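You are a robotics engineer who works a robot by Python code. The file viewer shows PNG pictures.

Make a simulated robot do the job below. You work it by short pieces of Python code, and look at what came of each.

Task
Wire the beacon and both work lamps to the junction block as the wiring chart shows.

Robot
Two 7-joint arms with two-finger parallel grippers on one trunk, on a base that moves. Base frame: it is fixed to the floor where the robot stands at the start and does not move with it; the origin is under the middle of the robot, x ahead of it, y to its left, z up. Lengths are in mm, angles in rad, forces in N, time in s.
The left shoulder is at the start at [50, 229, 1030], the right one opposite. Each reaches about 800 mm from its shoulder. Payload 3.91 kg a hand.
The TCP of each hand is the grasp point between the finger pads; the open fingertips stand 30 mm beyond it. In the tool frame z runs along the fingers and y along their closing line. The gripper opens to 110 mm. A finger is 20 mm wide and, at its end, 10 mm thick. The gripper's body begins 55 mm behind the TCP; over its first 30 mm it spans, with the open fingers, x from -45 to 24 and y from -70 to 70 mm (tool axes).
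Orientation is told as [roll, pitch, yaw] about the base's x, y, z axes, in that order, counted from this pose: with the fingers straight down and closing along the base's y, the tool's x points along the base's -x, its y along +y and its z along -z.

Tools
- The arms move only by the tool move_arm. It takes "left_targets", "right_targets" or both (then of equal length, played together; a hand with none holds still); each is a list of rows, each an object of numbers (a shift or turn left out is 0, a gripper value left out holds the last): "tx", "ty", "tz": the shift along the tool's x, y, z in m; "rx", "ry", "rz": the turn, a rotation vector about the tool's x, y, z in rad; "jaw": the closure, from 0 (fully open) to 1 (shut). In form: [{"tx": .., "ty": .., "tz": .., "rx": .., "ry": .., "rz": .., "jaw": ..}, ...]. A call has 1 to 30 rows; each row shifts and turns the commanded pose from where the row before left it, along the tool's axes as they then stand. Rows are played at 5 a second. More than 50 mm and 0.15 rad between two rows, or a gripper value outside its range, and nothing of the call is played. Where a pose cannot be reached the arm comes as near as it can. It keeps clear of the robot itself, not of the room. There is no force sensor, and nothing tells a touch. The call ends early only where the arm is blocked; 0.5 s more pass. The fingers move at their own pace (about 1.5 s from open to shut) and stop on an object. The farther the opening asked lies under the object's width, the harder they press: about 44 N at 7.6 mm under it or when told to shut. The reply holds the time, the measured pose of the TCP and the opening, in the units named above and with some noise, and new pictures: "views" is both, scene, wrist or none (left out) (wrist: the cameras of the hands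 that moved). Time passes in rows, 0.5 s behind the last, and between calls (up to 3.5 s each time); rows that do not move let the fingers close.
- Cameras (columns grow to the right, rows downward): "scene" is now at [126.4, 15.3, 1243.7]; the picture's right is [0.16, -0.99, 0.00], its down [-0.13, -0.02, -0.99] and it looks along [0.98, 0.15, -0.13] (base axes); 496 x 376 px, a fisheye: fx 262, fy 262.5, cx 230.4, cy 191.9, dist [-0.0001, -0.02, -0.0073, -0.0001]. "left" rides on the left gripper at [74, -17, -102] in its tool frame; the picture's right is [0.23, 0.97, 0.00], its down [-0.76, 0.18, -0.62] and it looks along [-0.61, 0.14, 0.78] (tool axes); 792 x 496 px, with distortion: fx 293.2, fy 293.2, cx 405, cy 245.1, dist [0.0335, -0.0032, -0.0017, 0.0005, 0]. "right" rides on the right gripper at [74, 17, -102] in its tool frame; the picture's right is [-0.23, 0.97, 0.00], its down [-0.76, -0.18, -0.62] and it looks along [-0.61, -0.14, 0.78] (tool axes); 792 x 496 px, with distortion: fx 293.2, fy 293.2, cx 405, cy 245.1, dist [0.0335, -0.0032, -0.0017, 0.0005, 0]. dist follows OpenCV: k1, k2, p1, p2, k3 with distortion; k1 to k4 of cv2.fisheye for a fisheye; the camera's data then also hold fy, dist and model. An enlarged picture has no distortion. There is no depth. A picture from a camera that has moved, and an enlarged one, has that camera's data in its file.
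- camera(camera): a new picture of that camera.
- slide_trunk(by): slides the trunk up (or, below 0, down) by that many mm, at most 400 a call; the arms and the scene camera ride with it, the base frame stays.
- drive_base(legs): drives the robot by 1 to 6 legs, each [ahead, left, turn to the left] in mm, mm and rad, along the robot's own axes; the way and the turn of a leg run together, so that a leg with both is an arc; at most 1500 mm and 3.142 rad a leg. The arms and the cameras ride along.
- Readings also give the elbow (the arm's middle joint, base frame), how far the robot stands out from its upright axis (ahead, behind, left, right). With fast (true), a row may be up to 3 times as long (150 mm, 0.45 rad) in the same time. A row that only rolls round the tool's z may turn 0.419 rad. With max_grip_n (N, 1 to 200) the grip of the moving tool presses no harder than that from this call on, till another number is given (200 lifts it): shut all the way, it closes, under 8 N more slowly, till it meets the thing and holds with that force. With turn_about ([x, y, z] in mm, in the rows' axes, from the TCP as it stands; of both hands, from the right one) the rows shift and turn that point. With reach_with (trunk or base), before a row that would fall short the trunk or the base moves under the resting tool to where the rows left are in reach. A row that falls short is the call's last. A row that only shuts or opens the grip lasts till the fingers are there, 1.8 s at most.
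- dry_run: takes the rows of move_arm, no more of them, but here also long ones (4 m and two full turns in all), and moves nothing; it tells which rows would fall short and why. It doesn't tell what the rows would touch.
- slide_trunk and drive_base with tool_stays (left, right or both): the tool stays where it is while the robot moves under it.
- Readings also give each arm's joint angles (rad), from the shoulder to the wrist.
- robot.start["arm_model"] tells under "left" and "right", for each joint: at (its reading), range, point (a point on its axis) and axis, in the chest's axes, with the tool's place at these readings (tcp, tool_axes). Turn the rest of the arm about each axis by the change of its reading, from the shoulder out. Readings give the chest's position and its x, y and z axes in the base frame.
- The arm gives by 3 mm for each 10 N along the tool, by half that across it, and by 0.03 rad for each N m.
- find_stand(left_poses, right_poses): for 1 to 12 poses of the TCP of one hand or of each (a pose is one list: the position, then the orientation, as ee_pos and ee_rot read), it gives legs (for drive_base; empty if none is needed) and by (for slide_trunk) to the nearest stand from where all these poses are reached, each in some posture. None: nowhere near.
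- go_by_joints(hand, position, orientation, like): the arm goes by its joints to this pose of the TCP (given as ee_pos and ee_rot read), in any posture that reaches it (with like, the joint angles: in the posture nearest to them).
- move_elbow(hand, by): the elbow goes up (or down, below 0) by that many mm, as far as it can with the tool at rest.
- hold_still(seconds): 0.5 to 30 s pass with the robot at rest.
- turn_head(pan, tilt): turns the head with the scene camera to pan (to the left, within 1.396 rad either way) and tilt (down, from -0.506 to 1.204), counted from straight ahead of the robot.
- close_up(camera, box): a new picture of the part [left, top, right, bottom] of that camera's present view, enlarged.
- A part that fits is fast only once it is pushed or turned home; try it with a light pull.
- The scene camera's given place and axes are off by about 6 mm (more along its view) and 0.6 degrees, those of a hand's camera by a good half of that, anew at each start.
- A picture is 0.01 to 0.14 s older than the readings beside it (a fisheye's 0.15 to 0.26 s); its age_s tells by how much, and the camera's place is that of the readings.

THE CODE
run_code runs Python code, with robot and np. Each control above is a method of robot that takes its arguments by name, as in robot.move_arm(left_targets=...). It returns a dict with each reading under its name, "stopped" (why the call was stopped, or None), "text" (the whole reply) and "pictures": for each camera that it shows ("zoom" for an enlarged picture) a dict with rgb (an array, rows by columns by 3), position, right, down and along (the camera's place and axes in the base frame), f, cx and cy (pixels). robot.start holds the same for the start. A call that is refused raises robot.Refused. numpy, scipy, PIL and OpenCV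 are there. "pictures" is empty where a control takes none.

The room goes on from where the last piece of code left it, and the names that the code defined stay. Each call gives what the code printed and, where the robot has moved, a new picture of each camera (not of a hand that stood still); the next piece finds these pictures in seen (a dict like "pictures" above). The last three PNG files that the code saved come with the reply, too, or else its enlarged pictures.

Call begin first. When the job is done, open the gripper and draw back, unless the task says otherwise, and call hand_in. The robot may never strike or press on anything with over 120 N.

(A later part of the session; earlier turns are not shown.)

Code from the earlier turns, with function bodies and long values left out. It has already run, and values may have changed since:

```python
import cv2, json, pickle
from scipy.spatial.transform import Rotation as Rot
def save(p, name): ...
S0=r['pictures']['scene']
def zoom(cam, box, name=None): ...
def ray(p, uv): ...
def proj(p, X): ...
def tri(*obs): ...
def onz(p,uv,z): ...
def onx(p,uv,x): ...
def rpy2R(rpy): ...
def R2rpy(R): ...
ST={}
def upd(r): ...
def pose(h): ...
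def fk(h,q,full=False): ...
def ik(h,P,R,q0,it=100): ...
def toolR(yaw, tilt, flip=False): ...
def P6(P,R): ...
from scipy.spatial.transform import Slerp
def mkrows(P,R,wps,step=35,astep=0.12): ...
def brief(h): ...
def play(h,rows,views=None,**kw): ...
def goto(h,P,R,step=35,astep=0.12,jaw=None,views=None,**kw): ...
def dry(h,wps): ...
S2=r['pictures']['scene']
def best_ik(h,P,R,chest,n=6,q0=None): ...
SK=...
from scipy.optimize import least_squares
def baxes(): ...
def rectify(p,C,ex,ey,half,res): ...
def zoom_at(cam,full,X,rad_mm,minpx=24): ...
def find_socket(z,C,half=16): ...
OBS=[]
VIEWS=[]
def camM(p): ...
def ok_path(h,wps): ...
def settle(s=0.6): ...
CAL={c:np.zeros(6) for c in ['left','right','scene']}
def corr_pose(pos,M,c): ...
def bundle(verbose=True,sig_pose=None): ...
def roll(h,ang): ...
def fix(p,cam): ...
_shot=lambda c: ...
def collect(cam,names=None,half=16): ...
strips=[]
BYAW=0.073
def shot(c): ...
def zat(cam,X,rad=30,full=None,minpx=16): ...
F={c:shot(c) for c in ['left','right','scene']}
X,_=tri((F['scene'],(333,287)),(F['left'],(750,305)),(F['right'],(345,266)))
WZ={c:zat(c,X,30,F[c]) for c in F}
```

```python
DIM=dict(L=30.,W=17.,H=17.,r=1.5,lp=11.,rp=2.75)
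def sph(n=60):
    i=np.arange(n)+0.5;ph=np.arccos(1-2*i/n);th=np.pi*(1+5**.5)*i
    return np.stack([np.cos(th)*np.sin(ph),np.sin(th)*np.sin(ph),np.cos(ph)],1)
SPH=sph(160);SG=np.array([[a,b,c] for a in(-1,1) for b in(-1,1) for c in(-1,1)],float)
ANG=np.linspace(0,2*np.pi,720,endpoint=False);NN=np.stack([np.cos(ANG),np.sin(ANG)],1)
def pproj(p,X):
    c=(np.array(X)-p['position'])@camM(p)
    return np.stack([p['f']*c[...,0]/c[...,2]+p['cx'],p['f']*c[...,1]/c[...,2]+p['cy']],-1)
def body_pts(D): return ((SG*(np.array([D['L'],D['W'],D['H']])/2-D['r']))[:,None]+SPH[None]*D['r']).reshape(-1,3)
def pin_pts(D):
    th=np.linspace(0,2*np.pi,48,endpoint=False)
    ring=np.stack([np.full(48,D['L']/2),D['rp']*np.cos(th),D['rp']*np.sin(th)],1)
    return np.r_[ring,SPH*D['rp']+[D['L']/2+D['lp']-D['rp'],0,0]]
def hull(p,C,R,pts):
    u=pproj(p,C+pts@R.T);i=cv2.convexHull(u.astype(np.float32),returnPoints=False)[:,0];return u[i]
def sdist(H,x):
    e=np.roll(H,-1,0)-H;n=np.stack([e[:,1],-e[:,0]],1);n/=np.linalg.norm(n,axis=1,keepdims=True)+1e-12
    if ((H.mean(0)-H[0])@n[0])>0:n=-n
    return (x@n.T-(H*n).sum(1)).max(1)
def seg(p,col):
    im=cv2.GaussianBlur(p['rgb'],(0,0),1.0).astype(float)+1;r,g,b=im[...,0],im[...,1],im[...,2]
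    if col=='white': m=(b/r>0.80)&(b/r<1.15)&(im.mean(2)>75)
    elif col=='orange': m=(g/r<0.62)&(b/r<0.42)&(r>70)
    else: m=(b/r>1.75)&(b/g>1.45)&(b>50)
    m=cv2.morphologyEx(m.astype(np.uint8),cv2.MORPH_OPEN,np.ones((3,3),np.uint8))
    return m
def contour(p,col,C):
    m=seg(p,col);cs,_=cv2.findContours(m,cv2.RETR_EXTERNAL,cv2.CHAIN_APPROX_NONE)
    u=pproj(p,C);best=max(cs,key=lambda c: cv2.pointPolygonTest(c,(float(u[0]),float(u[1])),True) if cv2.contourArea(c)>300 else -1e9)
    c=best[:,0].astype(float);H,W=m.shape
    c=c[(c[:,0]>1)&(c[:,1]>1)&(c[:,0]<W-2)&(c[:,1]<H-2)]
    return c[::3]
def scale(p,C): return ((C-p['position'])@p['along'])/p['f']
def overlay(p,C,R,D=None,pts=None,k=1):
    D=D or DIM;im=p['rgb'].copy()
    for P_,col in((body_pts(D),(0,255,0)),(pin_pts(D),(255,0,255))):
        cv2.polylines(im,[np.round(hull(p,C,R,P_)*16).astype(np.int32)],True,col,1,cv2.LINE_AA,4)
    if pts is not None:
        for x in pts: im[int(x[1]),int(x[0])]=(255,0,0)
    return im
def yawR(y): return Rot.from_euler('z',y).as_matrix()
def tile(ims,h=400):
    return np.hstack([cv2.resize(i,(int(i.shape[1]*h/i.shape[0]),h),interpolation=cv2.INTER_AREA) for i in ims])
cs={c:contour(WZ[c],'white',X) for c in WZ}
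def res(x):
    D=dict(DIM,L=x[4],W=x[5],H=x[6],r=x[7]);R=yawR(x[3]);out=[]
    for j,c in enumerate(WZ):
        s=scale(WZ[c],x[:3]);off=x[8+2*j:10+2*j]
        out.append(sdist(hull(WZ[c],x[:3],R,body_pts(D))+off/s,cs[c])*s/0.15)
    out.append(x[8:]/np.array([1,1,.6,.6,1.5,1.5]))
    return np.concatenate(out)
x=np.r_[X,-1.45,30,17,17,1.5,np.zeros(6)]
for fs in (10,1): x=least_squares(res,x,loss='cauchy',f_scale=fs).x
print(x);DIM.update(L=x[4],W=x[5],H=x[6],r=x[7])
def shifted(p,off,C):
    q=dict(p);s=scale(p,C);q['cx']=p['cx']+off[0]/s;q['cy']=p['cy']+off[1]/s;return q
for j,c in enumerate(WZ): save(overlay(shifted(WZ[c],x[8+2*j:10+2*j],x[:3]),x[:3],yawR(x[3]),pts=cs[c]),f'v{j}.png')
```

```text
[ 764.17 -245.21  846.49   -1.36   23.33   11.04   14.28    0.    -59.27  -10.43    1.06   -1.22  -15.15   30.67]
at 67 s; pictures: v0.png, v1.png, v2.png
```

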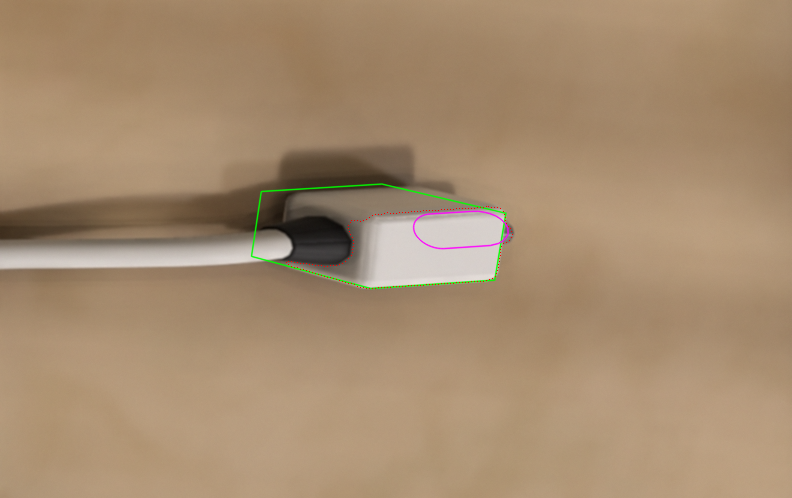

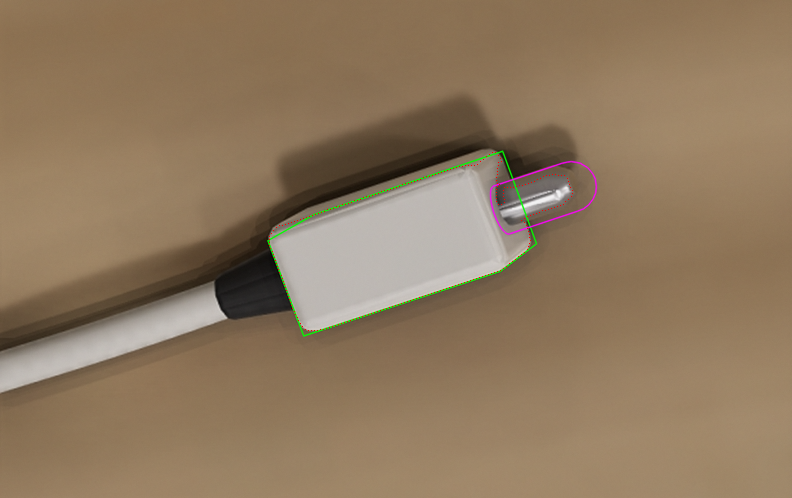

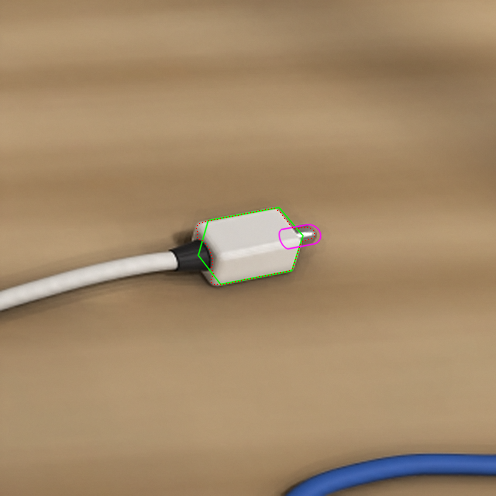

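```python
def rob(r,s): return np.sign(r)*s*np.sqrt(np.log1p((r/s)**2))
X=np.array([765.45,-27.84,809.51])
OZ={c:zat(c,X,30,F[c]) for c in F}
cs={c:contour(OZ[c],'orange',X) for c in OZ}
def res(x,fs):
    D=dict(DIM,L=x[4],W=x[5],H=x[6],r=x[7]);R=yawR(x[3]);out=[]
    for j,c in enumerate(OZ):
        s=scale(OZ[c],x[:3]);off=x[8+2*j:10+2*j]
        out.append(rob(sdist(hull(OZ[c],x[:3],R,body_pts(D))+off/s,cs[c])*s,fs)/0.5)
    out.append(x[8:]/np.array([1,1,.6,.6,1.5,1.5]))
    return np.concatenate(out)
x=np.r_[X,-1.45,30,17,17,1.5,np.zeros(6)]
for fs in (2,0.5,0.15): x=least_squares(res,x,args=(fs,)).x
print(x);DIM.update(L=x[4],W=x[5],H=x[6],r=x[7])
for j,c in enumerate(OZ): save(overlay(shifted(OZ[c],x[8+2*j:10+2*j],x[:3]),x[:3],yawR(x[3]),pts=cs[c]),f'v{j}.png')
```

```text
[765.48 -29.96 809.27  -1.39  27.81  13.86  14.18   2.32   0.2   -0.61  -0.15   0.18   0.83   1.6 ]
at 67 s; pictures: v0.png, v1.png, v2.png
```

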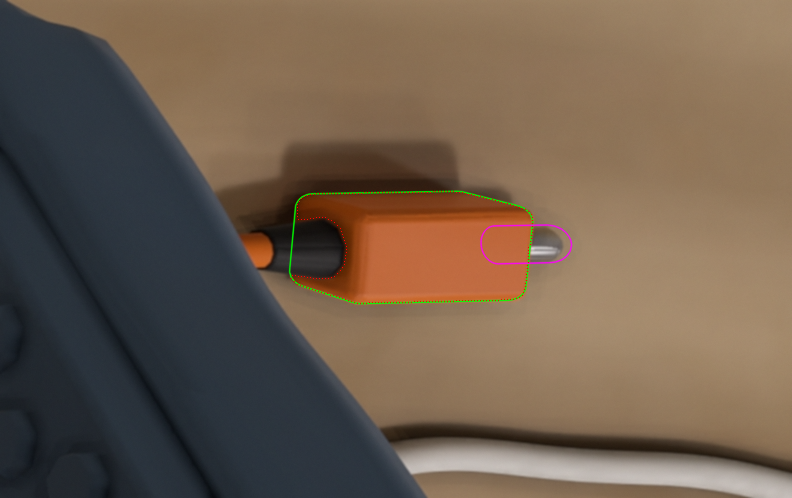

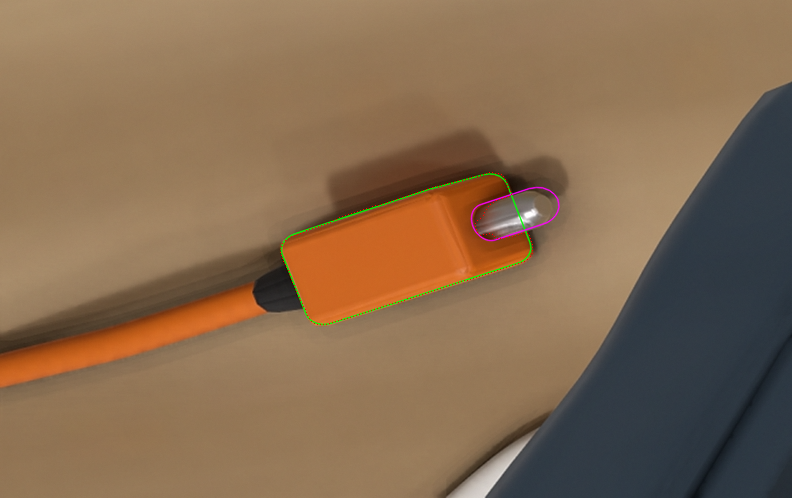

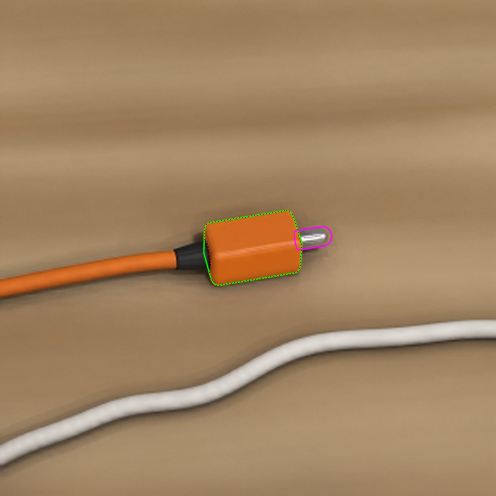

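```python
DIM.update(L=28.,W=14.,H=14.,r=2.2,lp=9.7,rp=2.75);ZT=802.3
def topmap(p,C=(830,0),half=(700,300),res=1.2,z=None,grid=100):
    z=ZT+3 if z is None else z
    im=rectify(p,[C[0],C[1],z],np.array([0,-1.,0]),np.array([-1.,0,0]),half,res).copy()
    for y in range(int(np.ceil((C[1]-half[0])/grid))*grid,int(C[1]+half[0]),grid):
        u=int((C[1]+half[0]-y)/res);cv2.line(im,(u,0),(u,8),(0,0,0),1);cv2.putText(im,str(y),(u-14,20),0,0.4,(0,0,0),1)
        for x in range(int(np.ceil((C[0]-half[1])/grid))*grid,int(C[0]+half[1]),grid):
            v=int((C[0]+half[1]-x)/res);cv2.drawMarker(im,(u,v),(0,0,0),cv2.MARKER_CROSS,6)
    for x in range(int(np.ceil((C[0]-half[1])/grid))*grid,int(C[0]+half[1]),grid):
        cv2.putText(im,str(x),(0,int((C[0]+half[1]-x)/res)+4),0,0.4,(0,0,0),1)
    return im
save(topmap(F['scene']),'v.png')
print('torch top',tri((F['scene'],(28,203)),(fix(S2,'scene'),(29,205)),(fix(S0,'scene'),(68,160))))
print('beacon top',onx(F['scene'],(218,172),1000),'lamp top',onx(F['scene'],(169,187),965),'block top',onx(F['scene'],(288,197),990))
print('post top',onx(F['scene'],(422,196),945), onz(F['scene'],(412,235),ZT))
```

```text
torch top (array([ 777.79,  479.01, 1001.19]), [23.39, 38.23, 18.34])
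beacon top [1000.     39.32  992.16] lamp top [965.   165.31 967.56] block top [ 990.   -150.22  921.38]
post top [ 945.   -586.69  943.7 ] [ 932.53 -594.95  802.3 ]
at 67 s; pictures: v.png
```

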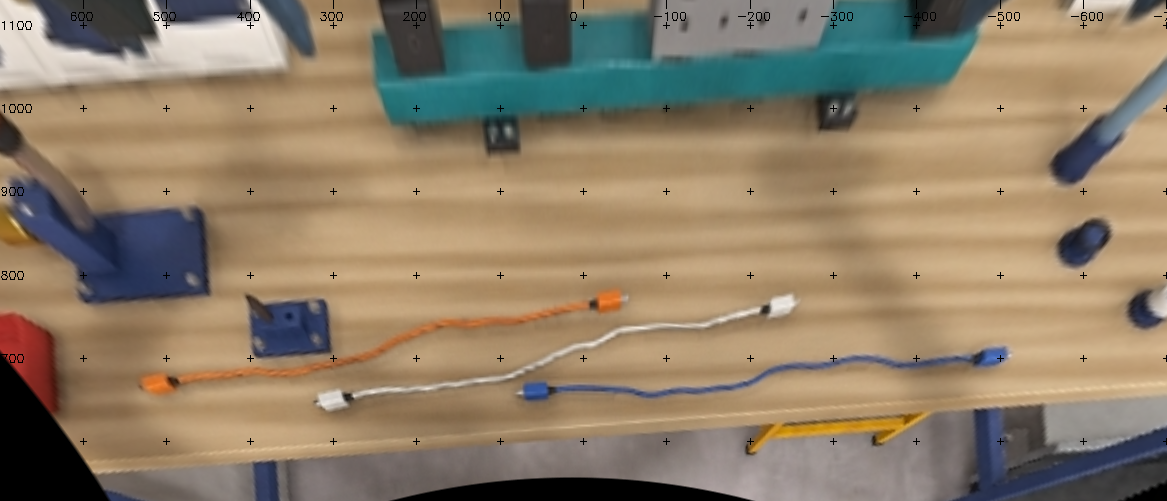

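```python
TH=0.62
def grasp_from_plug(C,yaw,th=TH,clear=1.5,front=3.5):
    # TCP pose for a plug lying with centre C and pin heading yaw
    R=toolR(yaw,th,True);d=np.array([np.cos(yaw),np.sin(yaw),0])
    fwd=30*np.sin(th)+10*np.cos(th);down=30*np.cos(th)+10*np.sin(th)
    return np.array(C)+d*(14-front-fwd)+np.array([0,0,-7+clear+down]),R
def tochest(P,R,stand):
    x,y,hd,z=stand;Y=yawR(hd);return Y.T@(np.array(P)-[x,y,z]),Y.T@R
def chain(h,poses,stand,q0=None,n=5):
    q=np.array(ST[h+'_joint angles'] if q0 is None else q0);out=[];prev=None
    for P,R in poses:
        P,R=tochest(P,R,stand)
        if prev is None: prev=fk(h,q)
        sl=Slerp([0,1],Rot.from_matrix([prev[1],R]))
        for t in np.linspace(0,1,n+1)[1:]:
            q,e,m=ik(h,prev[0]+t*(P-prev[0]),sl(t).as_matrix(),q,25)
        prev=(P,R);el=fk(h,q,True)[2][3]
        print('  ',q,'err %.3f margin %.2f'%(e,m),'elbow z',round(el[2]+stand[3]))
def obs_pose(S,side,dist=300,az=1.1,el=0.33,zyaw=0.7,zpit=0.42):
    # side=-1: right hand looks from the right; +1: left hand from the left
    a=BYAW-side*az;v=np.array([np.cos(a)*np.cos(el),np.sin(a)*np.cos(el),-np.sin(el)])
    b=BYAW-side*zyaw;z=np.array([np.cos(b)*np.cos(zpit),np.sin(b)*np.cos(zpit),-np.sin(zpit)])
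    x=np.array([-np.sin(b),np.cos(b),0])*side;R=np.array([x,np.cross(z,x),z]).T
    return np.array(S)-dist*v-R@np.array([74,-17*side,-102]),R
n_,l_,u_=baxes()
G=grasp_from_plug([765.5,-30,809.3],-1.39);I=grasp_from_plug(SK['p4']-14*n_,BYAW);O=obs_pose(SK['p4'],-1)
print(G[0],I[0],O[0])
for stand in [(340,-200,0.073,1090),(340,-280,0.073,1090),(340,-280,0.073,1140)]:
    print(stand);chain('left',[G,I],stand);chain('right',[O],stand)
```

```text
[762.79 -15.18 834.03] [ 967.11 -224.38  900.81] [ 906.11 -361.07  947.23]
(340, -200, 0.073, 1090)
   [ 1.11  1.   -1.32  1.9  -1.46  1.01 -0.72] err 0.000 margin 0.62 elbow z 1012
   [ 1.51 -0.07 -1.6   1.02 -2.18  1.26  1.2 ] err 0.000 margin 0.33 elbow z 1071
   [ 0.95  1.1  -1.02  1.91 -1.87  0.49  1.62] err 0.000 margin 0.60 elbow z 1008
(340, -280, 0.073, 1090)
   [ 1.07  1.15 -1.27  1.81 -1.29  1.07 -0.98] err 0.000 margin 0.70 elbow z 1026
   [ 1.48  0.17 -1.55  1.24 -2.22  1.27  1.16] err 0.000 margin 0.58 elbow z 1064
   [ 0.94  0.87 -0.99  1.92 -2.23  0.65  1.91] err 0.000 margin 0.59 elbow z 973
(340, -280, 0.073, 1140)
   [ 0.99  1.11 -1.31  1.74 -1.32  0.98 -1.06] err 0.000 margin 0.77 elbow z 1059
   [ 1.39  0.16 -1.57  1.21 -2.3   1.21  1.18] err 0.000 margin 0.56 elbow z 1084
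   [ 0.81  0.84 -0.97  1.87 -2.31  0.57  1.86] err 0.000 margin 0.56 elbow z 996
at 67 s; pictures: none, as the robot has not moved
```

```python
def base():
    C=np.array(ST['chest axes']);return np.array([*ST['chest position'][:2],np.arctan2(C[0][1],C[0][0])])
def drive_to(x,y,hd,**kw):
    b=base();d=yawR(b[2])[:2,:2].T@(np.array([x,y])-b[:2]);t=hd-b[2]
    d=yawR(-t/2)[:2,:2]@d
    r=upd(robot.drive_base(legs=[[float(d[0]),float(d[1]),float(t)]],**kw))
    print('base',base(),ST['robot x, y, heading'],'stop',r['stopped']);return r
r=upd(robot.slide_trunk(by=40))
r=goto('right',[720,-280,1060],toolR(0.07,0.55,True));brief('right')
r=goto('left',[720,230,1060],toolR(-0.3,0.55,True));brief('left')
r=drive_to(335,-270,0.073)
r=upd(robot.turn_head(pan=0.0,tilt=0.65))
brief('left');brief('right');print(ST['chest position'])
```

```text
right pos [720.3, -279.8, 1058.9] rot [-0.008, 0.549, -3.077] w 110.0 q [1.384, 1.145, -1.028, 2.098, -1.861, 1.559, 0.815] elb [445.9, -505.2, 1114.3] stop None
left pos [721.1, 229.4, 1059.7] rot [-0.001, 0.547, 2.838] w 109.9 q [1.461, 1.068, -1.117, 2.096, -1.792, 1.491, 0.691] elb [466.4, 491.0, 1118.2] stop None
base [ 333.9  -269.5     0.07] [332.9, -269.9, 0.072] stop None
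left pos [784.5, -8.2, 1059.0] rot [0.0, 0.545, 2.914] w 109.9 q [1.461, 1.068, -1.115, 2.094, -1.791, 1.492, 0.693] elb [513.4, 237.3, 1120.4] stop None
right pos [823.6, -516.7, 1059.5] rot [-0.008, 0.551, -3.003] w 110.0 q [1.384, 1.145, -1.028, 2.096, -1.859, 1.559, 0.812] elb [563.3, -757.5, 1115.7] stop None
[333.9, -269.9, 1131.6]
at 74 s; pictures: scene, right, left
```

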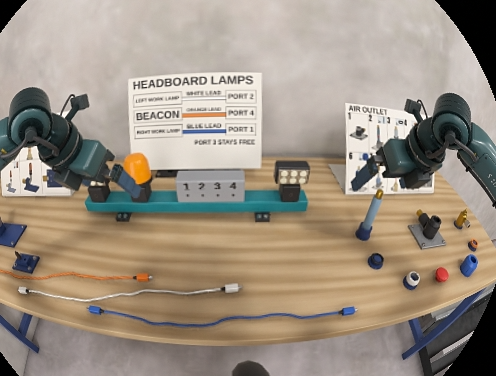

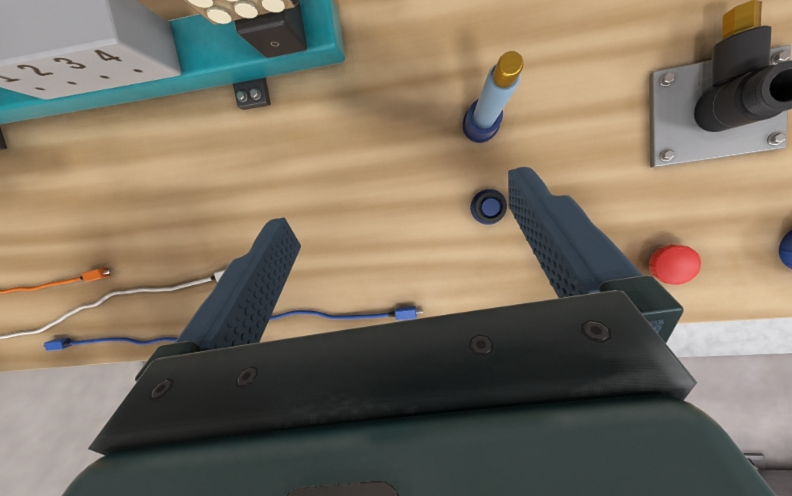

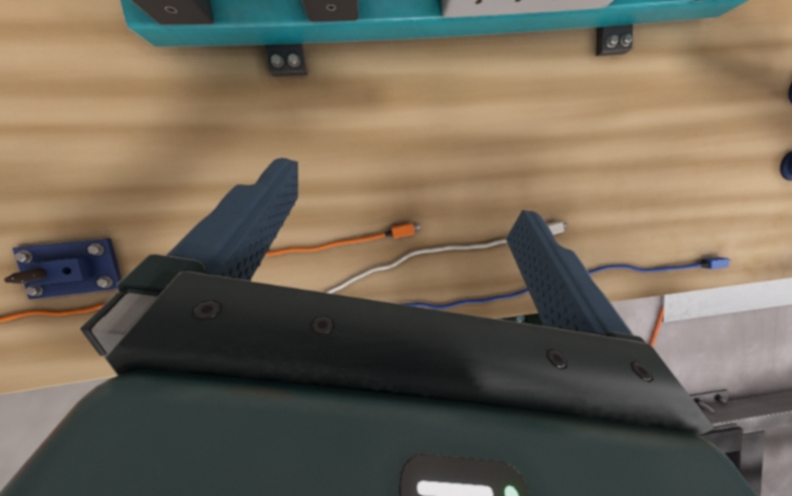

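```python
def jw(w): return float(1-w/110)
UP=np.array([0,0,1.])
if ok_path('left',[(G[0]+UP*130,G[1]),(G[0]+UP*45,G[1])]):
    r=goto('left',G[0]+UP*130,G[1],jaw=jw(28));brief('left')
    r=goto('left',G[0]+UP*45,G[1],step=20);settle();brief('left')
def fitplug(ps,col,C,R,sigC=(5,5,5),sigR=(.2,.2,.2),sigoff=None,cs=None,fss=(2,0.5,0.15),show=True):
    C=np.array(C,float);cs=cs or [contour(p,col,C) for p in ps];bp=body_pts(DIM)
    sigoff=sigoff or [0.7]*len(ps)
    def un(x): return C+x[:3],R@Rot.from_rotvec(x[3:6]).as_matrix()
    def res(x,fs):
        c,r_=un(x);out=[]
        for j,p in enumerate(ps):
            s=scale(p,c);off=x[6+2*j:8+2*j]
            out.append(rob(sdist(hull(p,c,r_,bp)+off/s,cs[j])*s,fs)/0.5*np.sqrt(200/len(cs[j])))
            out.append(off/sigoff[j])
        return np.concatenate(out+[x[:3]/sigC,x[3:6]/sigR])
    x=np.zeros(6+2*len(ps))
    for fs in fss: x=least_squares(res,x,args=(fs,),x_scale=np.r_[1,1,1,.05,.05,.05,np.ones(2*len(ps))]).x
    c,r_=un(x)
    print('plug',c,'rpy',np.round(Rot.from_matrix(r_).as_euler('xyz'),3).tolist(),'offs',x[6:])
    if show:
        for j,p in enumerate(ps): save(overlay(shifted(p,x[6+2*j:8+2*j],c),c,r_,pts=cs[j]),f'v{j}.png')
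    return c,r_
C=np.array([765.5,-30,809.3])
ps=[zat('left',C,28),zat('scene',C,28)]
C,Rp=fitplug(ps,'orange',C,yawR(-1.39),sigoff=[0.5,2])
```

```text
left pos [763.3, -14.5, 966.4] rot [0.002, 0.622, 1.751] w 27.8 q [1.148, 1.127, -1.077, 1.845, -1.262, 1.288, -0.833] elb [483.9, 241.4, 1077.5] stop None
left pos [764.1, -15.0, 876.7] rot [0.003, 0.622, 1.753] w 27.8 q [1.023, 1.11, -1.187, 1.798, -1.332, 1.11, -0.944] elb [482.0, 239.1, 1056.7] stop None
plug [764.51 -30.9  808.26] rpy [0.0, -0.005, -1.389] offs [-0.06 -0.04 -0.27  0.04]
at 78 s; pictures: scene, left, v0.png, v1.png
```

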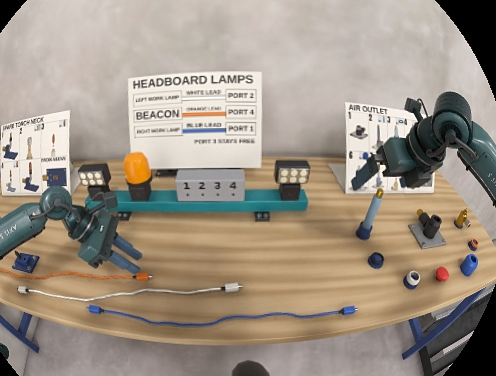

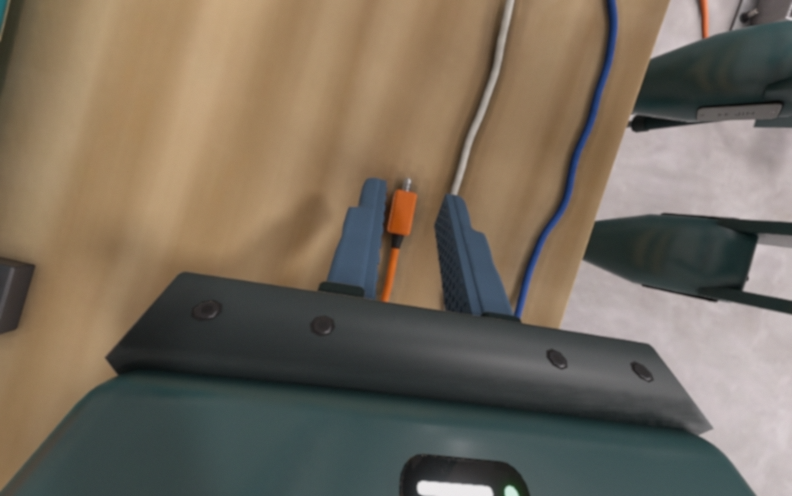

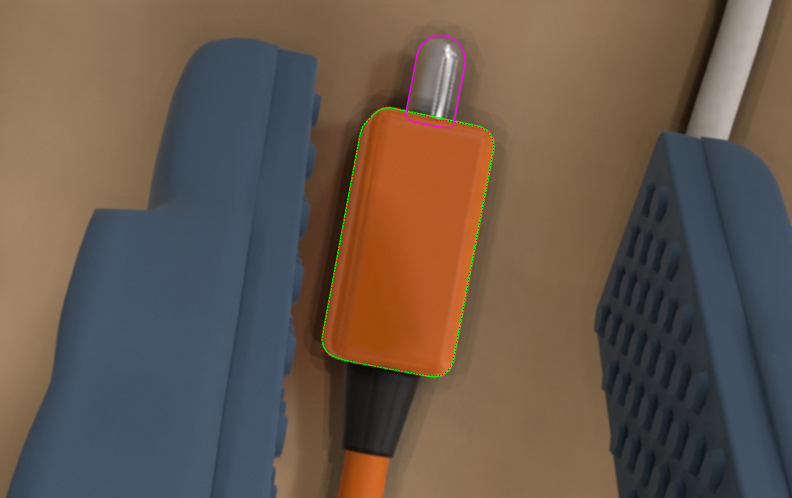

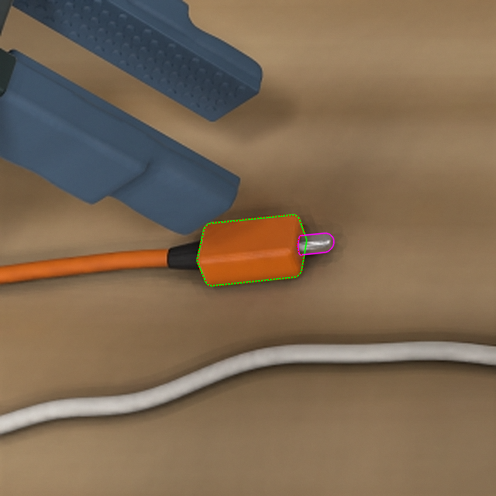

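```python
TC={}
for h in ['left','right']:
    ts=[];Ms=[]
    for V in VIEWS:
        if V['cam']==h:
            P,R=V['ee'];pos,M=corr_pose(V['pos'],V['M'],CAL[h]);ts.append(R.T@(pos-P));Ms.append(R.T@M)
    TC[h]=(np.mean(ts,0),Rot.from_matrix(Ms).mean().as_matrix());print(h,TC[h][0],np.std(ts,0))
def toolpose(p,h):
    R=camM(p)@TC[h][1].T;return p['position']-R@TC[h][0],R
def draw_fingers(im,p,P,R,w):
    for s in(-1,1):
        pts=np.array([[10,s*w/2,0],[10,s*w/2,30],[-10,s*w/2,30],[-10,s*w/2,0]])
        cv2.polylines(im,[np.round(pproj(p,P+pts@R.T)*16).astype(np.int32)],False,(255,255,0),1,cv2.LINE_AA,4)
    return im
P,R=toolpose(ps[0],'left');print(P,pose('left')[0])
save(draw_fingers(ps[0]['rgb'].copy(),ps[0],P,R,27.8),'v0.png')
save(draw_fingers(ps[1]['rgb'].copy(),ps[1],P,R,27.8),'v1.png')
```

```text
left [  73.7   -20.66 -101.24] [0.7  0.94 0.92]
right [ 76.79  22.13 -98.05] [1.27 0.89 0.85]
[762.89 -17.19 876.65] [764.1 -15.  876.7]
at 78 s; pictures: v0.png, v1.png
```

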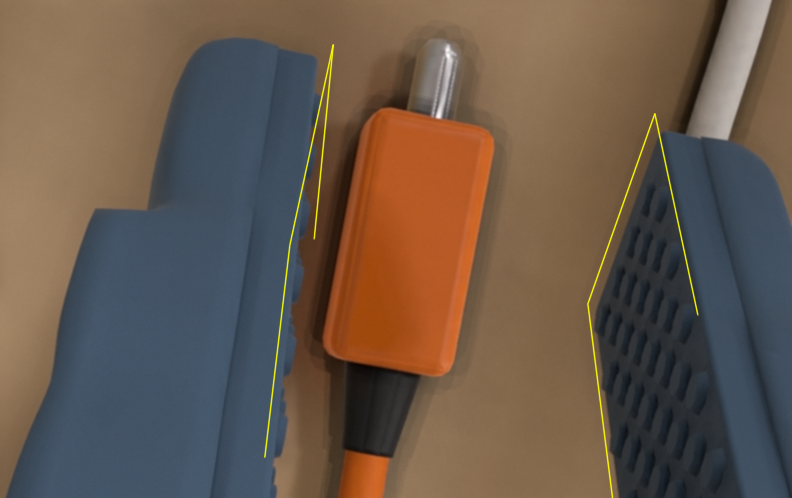

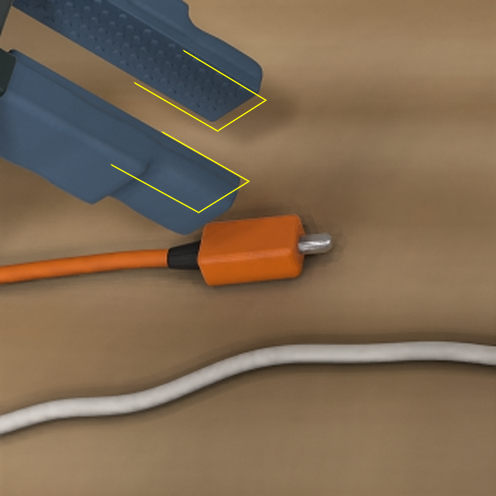

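```python
def rel(h,dP,dR=None,step=15,astep=0.08,**kw):
    P,R=pose(h);R1=R if dR is None else dR@R
    return play(h,mkrows(P,R,[(P+np.array(dP),R1)],step,astep),**kw)
def yaw_of(R): return float(np.arctan2(R[1,0],R[0,0]))
Gp,GR=grasp_from_plug(C,yaw_of(Rp))
print(Gp-P, Rot.from_matrix(GR@R.T).as_rotvec())
r=rel('left',Gp-P+UP*4,GR@R.T,step=10);settle();brief('left')
def look_grasp(h,col,C,Rp,others=('scene',),**kw):
    ps=[zat(h,C,28)]+[zat(o,C,28) for o in others]
    C,Rp=fitplug(ps[:1],col,C,Rp,sigoff=[0.01],**kw)
    P,R=toolpose(ps[0],h)
    for j,p in enumerate(ps[1:]): save(p,f'v{j+1}.png')
    print('tcp(cam)',P,'plug in tool',R.T@(C-P),'offset world',C-P)
    return C,Rp,P,R
C,Rp,P,R=look_grasp('left','orange',C,Rp,sigR=(.02,.02,.2))
print('to go',grasp_from_plug(C,yaw_of(Rp))[0]-P)
```

```text
[ -1.1    1.12 -43.66] [ 0. -0. -0.]
left pos [762.2, -13.5, 836.7] rot [-0.008, 0.621, 1.748] w 27.8 q [0.949, 1.091, -1.21, 1.758, -1.363, 1.035, -1.005] elb [481.1, 240.4, 1039.5] stop None
plug [763.85 -30.99 808.76] rpy [-0.0, -0.003, -1.387] offs [0. 0.]
tcp(cam) [760.53 -15.98 838.17] plug in tool [-4.6  -0.41 32.87] offset world [  3.32 -15.02 -29.42]
to go [ 0.56 -0.2  -4.69]
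at 80 s; pictures: scene, left, v0.png, v1.png
```

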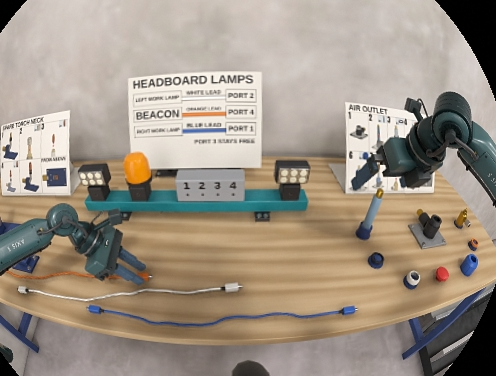

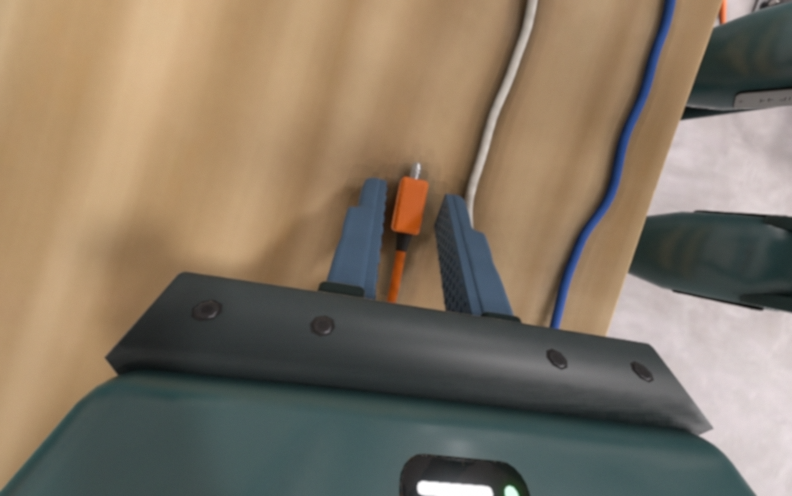

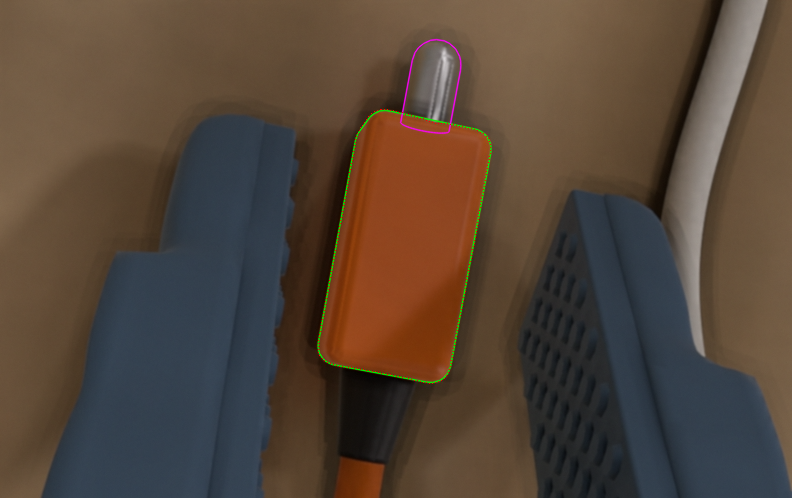

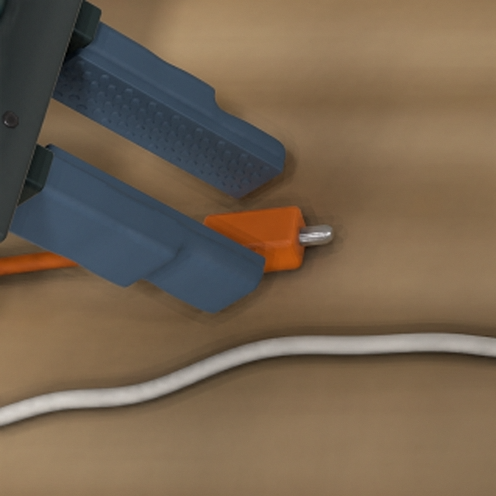

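```python
r=rel('left',grasp_from_plug(C,yaw_of(Rp))[0]-P,step=5)
r=play('left',[dict(jaw=jw(17))]);r=play('left',[dict(jaw=1.0),{}]);brief('left')
C,Rp,P,R=look_grasp('left','orange',C,Rp,others=(),sigR=(.02,.05,.2))
PT=(R.T@(C-P),R.T@Rp)
r=rel('left',UP*25,step=8);settle();brief('left')
P,R=toolpose(shot('left'),'left')
C,Rp,P,R=look_grasp('left','orange',P+R@PT[0],R@PT[1],sigR=(.02,.05,.2))
```

```text
left pos [762.2, -14.5, 833.6] rot [-0.008, 0.621, 1.748] w 12.7 q [0.942, 1.086, -1.211, 1.747, -1.365, 1.028, -1.014] elb [482.9, 235.0, 1040.9] stop None
plug [766.46 -29.66 809.29] rpy [-0.001, -0.007, -1.411] offs [-0.  0.]
tcp(cam) [763.01 -14.59 834.07] plug in tool [-1.85 -0.52 29.15] offset world [  3.45 -15.07 -24.78]
left pos [763.3, -14.2, 858.1] rot [-0.008, 0.621, 1.748] w 12.7 q [0.979, 1.105, -1.189, 1.782, -1.351, 1.073, -0.977] elb [477.5, 238.5, 1047.8] stop None
plug [765.42 -30.05 831.98] rpy [-0.005, -0.012, -1.4] offs [ 0. -0.]
tcp(cam) [762.09 -14.89 857.76] plug in tool [-2.37 -0.35 29.99] offset world [  3.33 -15.16 -25.78]
at 84 s; pictures: scene, left, v0.png, v1.png
```

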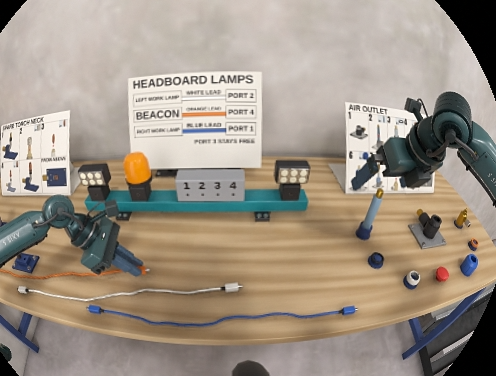

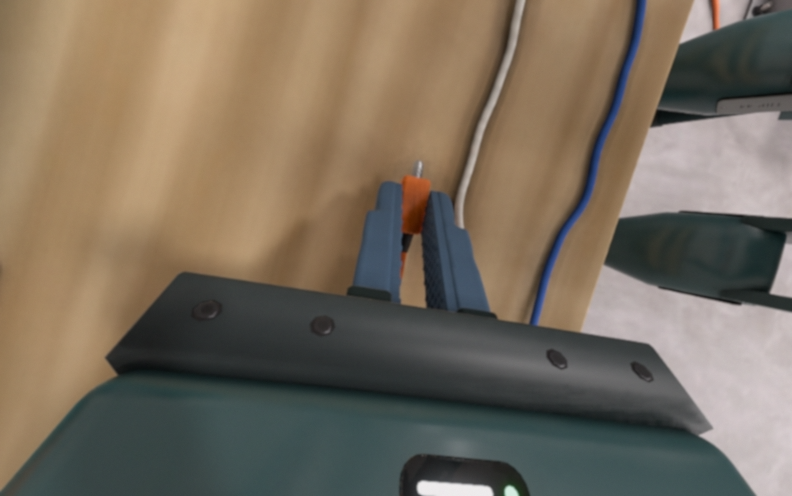

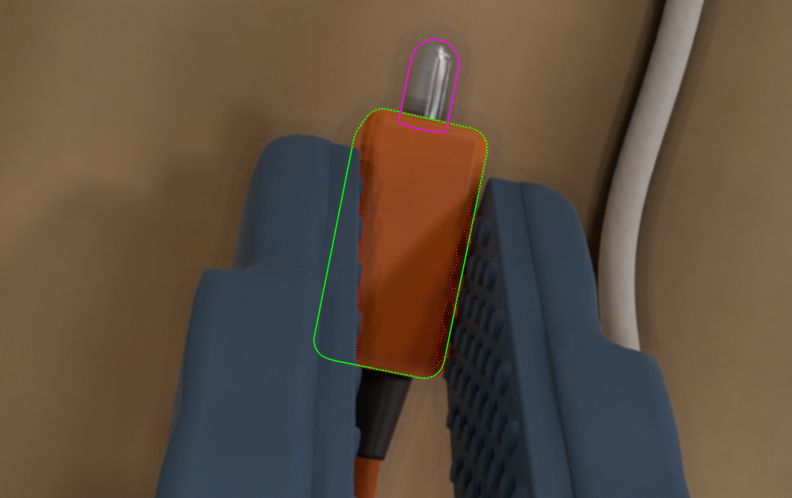

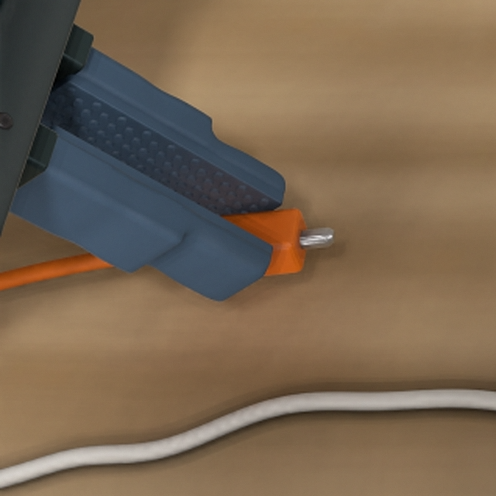

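```python
PT=(np.array([-2.1,-0.2,29.6]),toolR(0,TH,True).T)
def ins_pose(k,gap,PT):
    # TCP pose with the pin tip 'gap' mm before the socket face
    n,l,u=baxes();Rp=yawR(BYAW);R=Rp@PT[1].T
    C=SK[k]-n*(gap+DIM['lp']+DIM['L']/2)
    return C-R@PT[0],R
I=ins_pose('p4',25,PT)
wps=[([765,-40,920],G[1]),([775,-200,930],toolR(-1.2,TH,True)),([860,-235,920],toolR(-0.4,TH,True)),I]
if ok_path('left',wps):
    P,R=pose('left');r=play('left',mkrows(P,R,wps[:2],20,0.1));brief('left')
    save(topmap(shot('scene')),'v0.png')
```

```text
left pos [774.6, -200.0, 930.4] rot [0.003, 0.616, 1.947] w 12.7 q [1.187, 0.693, -1.262, 1.946, -1.77, 1.114, -0.089] elb [585.9, 158.8, 1045.6] stop None
at 87 s; pictures: scene, left, v0.png
```

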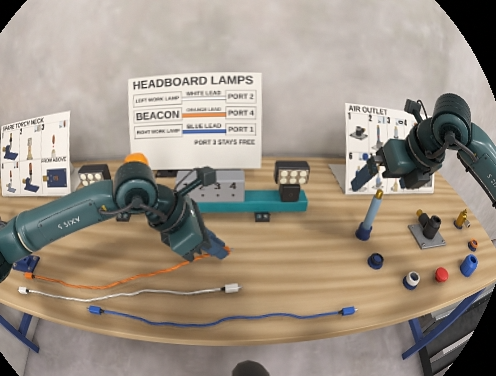

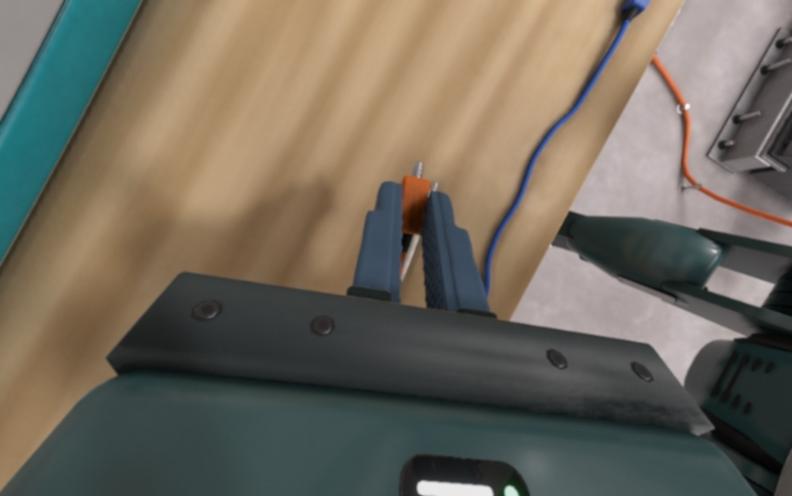

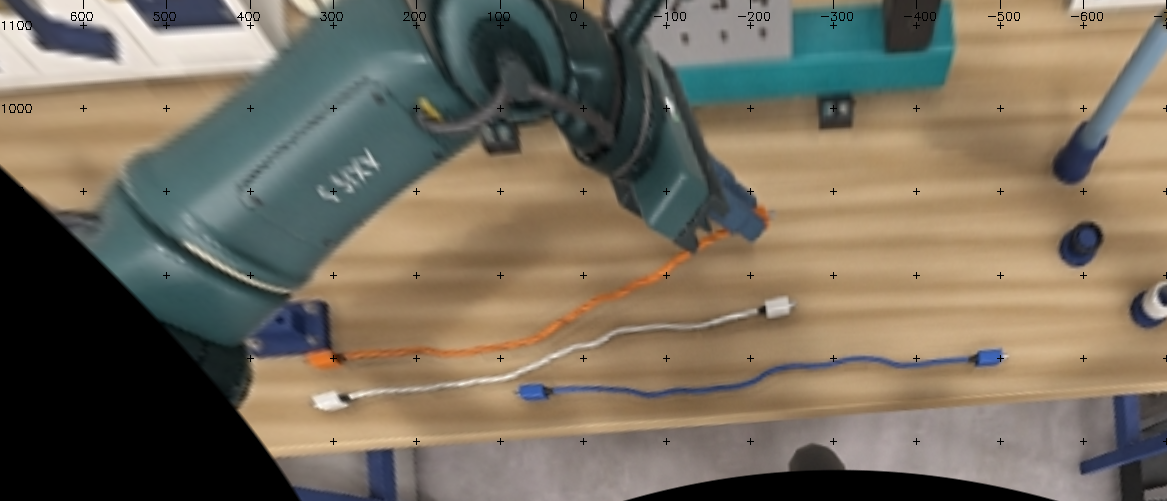

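```python
P,R=pose('left');r=play('left',mkrows(P,R,wps[2:],15,0.1));brief('left')
O=obs_pose(SK['p4'],-1,dist=310)
if ok_path('right',[(O[0]+[-40,-30,70],O[1]),O]):
    P,R=pose('right');r=play('right',mkrows(P,R,[(O[0]+[-40,-30,70],O[1]),O],25,0.12));brief('right')
settle()
```

```text
left pos [932.0, -226.0, 902.0] rot [0.003, 0.62, -3.061] w 12.7 q [1.225, 0.166, -1.312, 1.349, -2.506, 1.405, 1.14] elb [658.0, 15.4, 1031.2] stop None
right pos [901.8, -367.4, 952.0] rot [-1.147, 0.006, 2.352] w 110.0 q [0.855, 0.892, -0.983, 1.881, -2.201, 0.559, 1.81] elb [578.1, -715.6, 1001.6] stop None
at 95 s; pictures: scene, right, left
```

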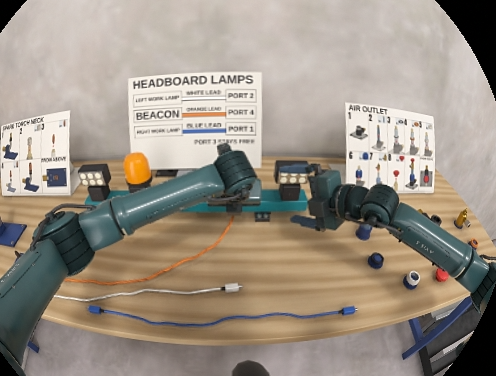

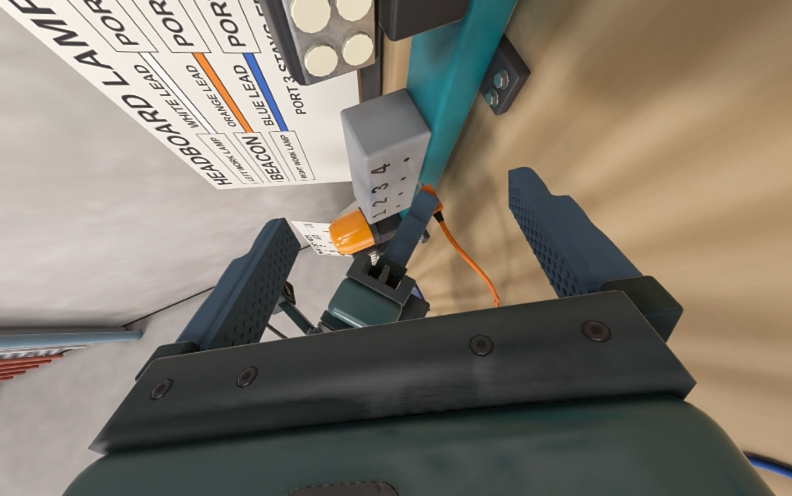

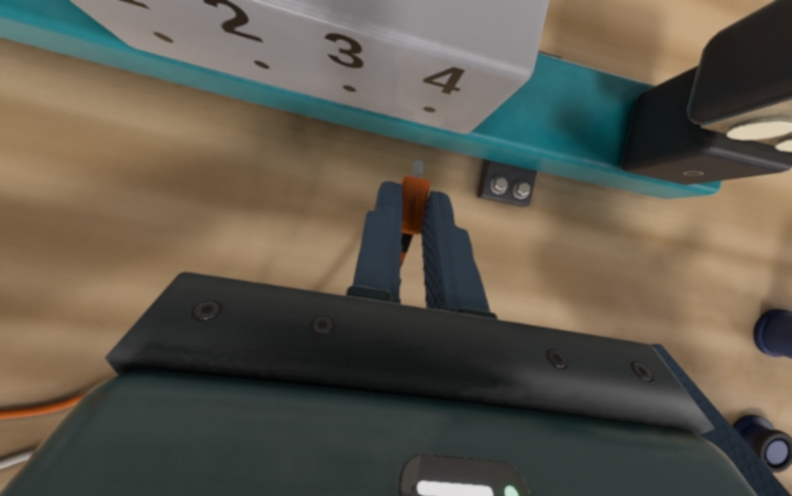

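```python
def anchor(cam,k,full,half=12,quiet=False):
    z=zat(cam,SK[k],half+4,full)
    if z is None: return None
    X,sc,rad,rms,im=find_socket(z,SK[k],half)
    if not quiet: print(' ',cam,k,'score %.2f r %.2f rms %.2f'%(sc,rad,rms),'seen-known',X-SK[k])
    if sc<0.5 or rms>0.25: return None
    d=X-z['position'];d/=np.linalg.norm(d);e=SK[k]-X
    return e-d*(e@d)
def moved(p,dv):
    q=dict(p);q['position']=p['position']+dv;return q
def upright(p,C,half=(30,20),res=0.08):
    d=np.array(C)-p['position'];d/=np.linalg.norm(d)
    up=np.array([0,0,1.]) if abs(d[2])<0.75 else baxes()[0]
    ex=np.cross(d,up);ex/=np.linalg.norm(ex);ey=np.cross(d,ex)
    D=np.linalg.norm(np.array(C)-p['position']);f=D/res;W=int(2*half[0]/res);H=int(2*half[1]/res)
    q=dict(position=p['position'],right=ex,down=ey,along=d,f=f,cx=W/2,cy=H/2)
    Hm=np.array([[p['f'],0,p['cx']],[0,p['f'],p['cy']],[0,0,1]])@camM(p).T@camM(q)@np.linalg.inv(np.array([[f,0,W/2],[0,f,H/2],[0,0,1]]))
    q['rgb']=cv2.warpPerspective(p['rgb'],Hm,(W,H),flags=cv2.INTER_CUBIC|cv2.WARP_INVERSE_MAP);return q
def gain(im,g=None):
    g=g or min(3,200/np.percentile(im,97));return np.clip(im.astype(float)*g,0,255).astype(np.uint8)
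ANC={}
def views2(h,o,k,PT,keep=False):
    n,l,u=baxes();out=[]
    for cam in (h,o):
        full=shot(cam)
        a=None if keep else anchor(cam,k,full)
        if a is None: a=ANC.get(cam,np.zeros(3));print('  (old anchor for',cam,')')
        ANC[cam]=a
        if cam==h:
            P,R=toolpose(moved(full,a),h);C=P+R@PT[0];Rp=R@PT[1]
        mid=C+Rp[:,0]*10
        z=moved(zat(cam,mid-a,34,full),a)
        out.append(upright(z,mid,(22,30) if cam==h else (32,22)))
    return out,C,Rp,P,R
def report(k,C,Rp):
    n,l,u=baxes();tip=C+Rp[:,0]*(DIM['L']/2+DIM['lp']);e=tip-SK[k]
    rpy=Rot.from_matrix(yawR(BYAW).T@Rp).as_euler('xyz')
    print('TIP: into %.2f left %.2f up %.2f | roll %.3f pitch(down) %.3f yaw %.3f'%(e@n,e@l,e@u,*rpy));return e
def draw_sock(im,p,k):
    n,l,u=baxes();th=np.linspace(0,2*np.pi,40)
    cv2.polylines(im,[np.round(pproj(p,SK[k]+3.3*(np.outer(np.cos(th),l)+np.outer(np.sin(th),u)))*16).astype(np.int32)],True,(0,255,255),1,cv2.LINE_AA,4)
    cv2.polylines(im,[np.round(pproj(p,np.array([SK[k],SK[k]-n*60]))*16).astype(np.int32)],False,(0,255,255),1,cv2.LINE_AA,4)
    return im
def measure(h,o,k,col,PT,keep=False):
    ps,C,Rp,P,R=views2(h,o,k,PT,keep)
    print('by own camera and grip:');report(k,C,Rp)
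    cs=[]
    for p in ps:
        m=seg(p,col);cc,_=cv2.findContours(m,cv2.RETR_EXTERNAL,cv2.CHAIN_APPROX_NONE)
        c=np.concatenate([a[:,0] for a in cc if len(a)>40]).astype(float)[::2]
        cs.append(c[np.abs(sdist(hull(p,C,Rp,body_pts(DIM)),c)*scale(p,C))<3])
    C,Rp=fitplug(ps,col,C,Rp,sigC=(2,2,2),sigR=(.01,.03,.01),sigoff=[.02,.02],cs=cs,fss=(0.6,0.15),show=False)
    e=report(k,C,Rp);print('plug in tool',R.T@(C-P))
    ims=[draw_sock(overlay(dict(p,rgb=gain(p['rgb'])),C,Rp,pts=c),p,k) for p,c in zip(ps,cs)]
    save(ims[0],'v0.png');save(ims[1],'v1.png')
    global LAST;LAST=dict(ps=ps,C=C,Rp=Rp,P=P,R=R,e=e)
    return e,C,Rp,(R.T@(C-P),R.T@Rp)
e,C,Rp,PT1=measure('left','right','p4','orange',PT)
```

```text
left p4 score 0.91 r 3.29 rms 0.05 seen-known [ 0.1  -1.32 -1.82]
  right p4 score 0.91 r 3.26 rms 0.04 seen-known [ 0.11 -1.55  0.37]
by own camera and grip:
TIP: into -25.10 left -0.01 up -0.50 | roll -0.003 pitch(down) 0.002 yaw 0.001
plug [ 947.21 -224.25  875.36] rpy [-0.005, -0.006, 0.064] offs [-0.  0.  0. -0.]
TIP: into -25.20 left 1.37 up -0.58 | roll -0.005 pitch(down) -0.006 yaw -0.009
plug in tool [-2.34 -1.81 29.76]
at 95 s; pictures: v0.png, v1.png
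```

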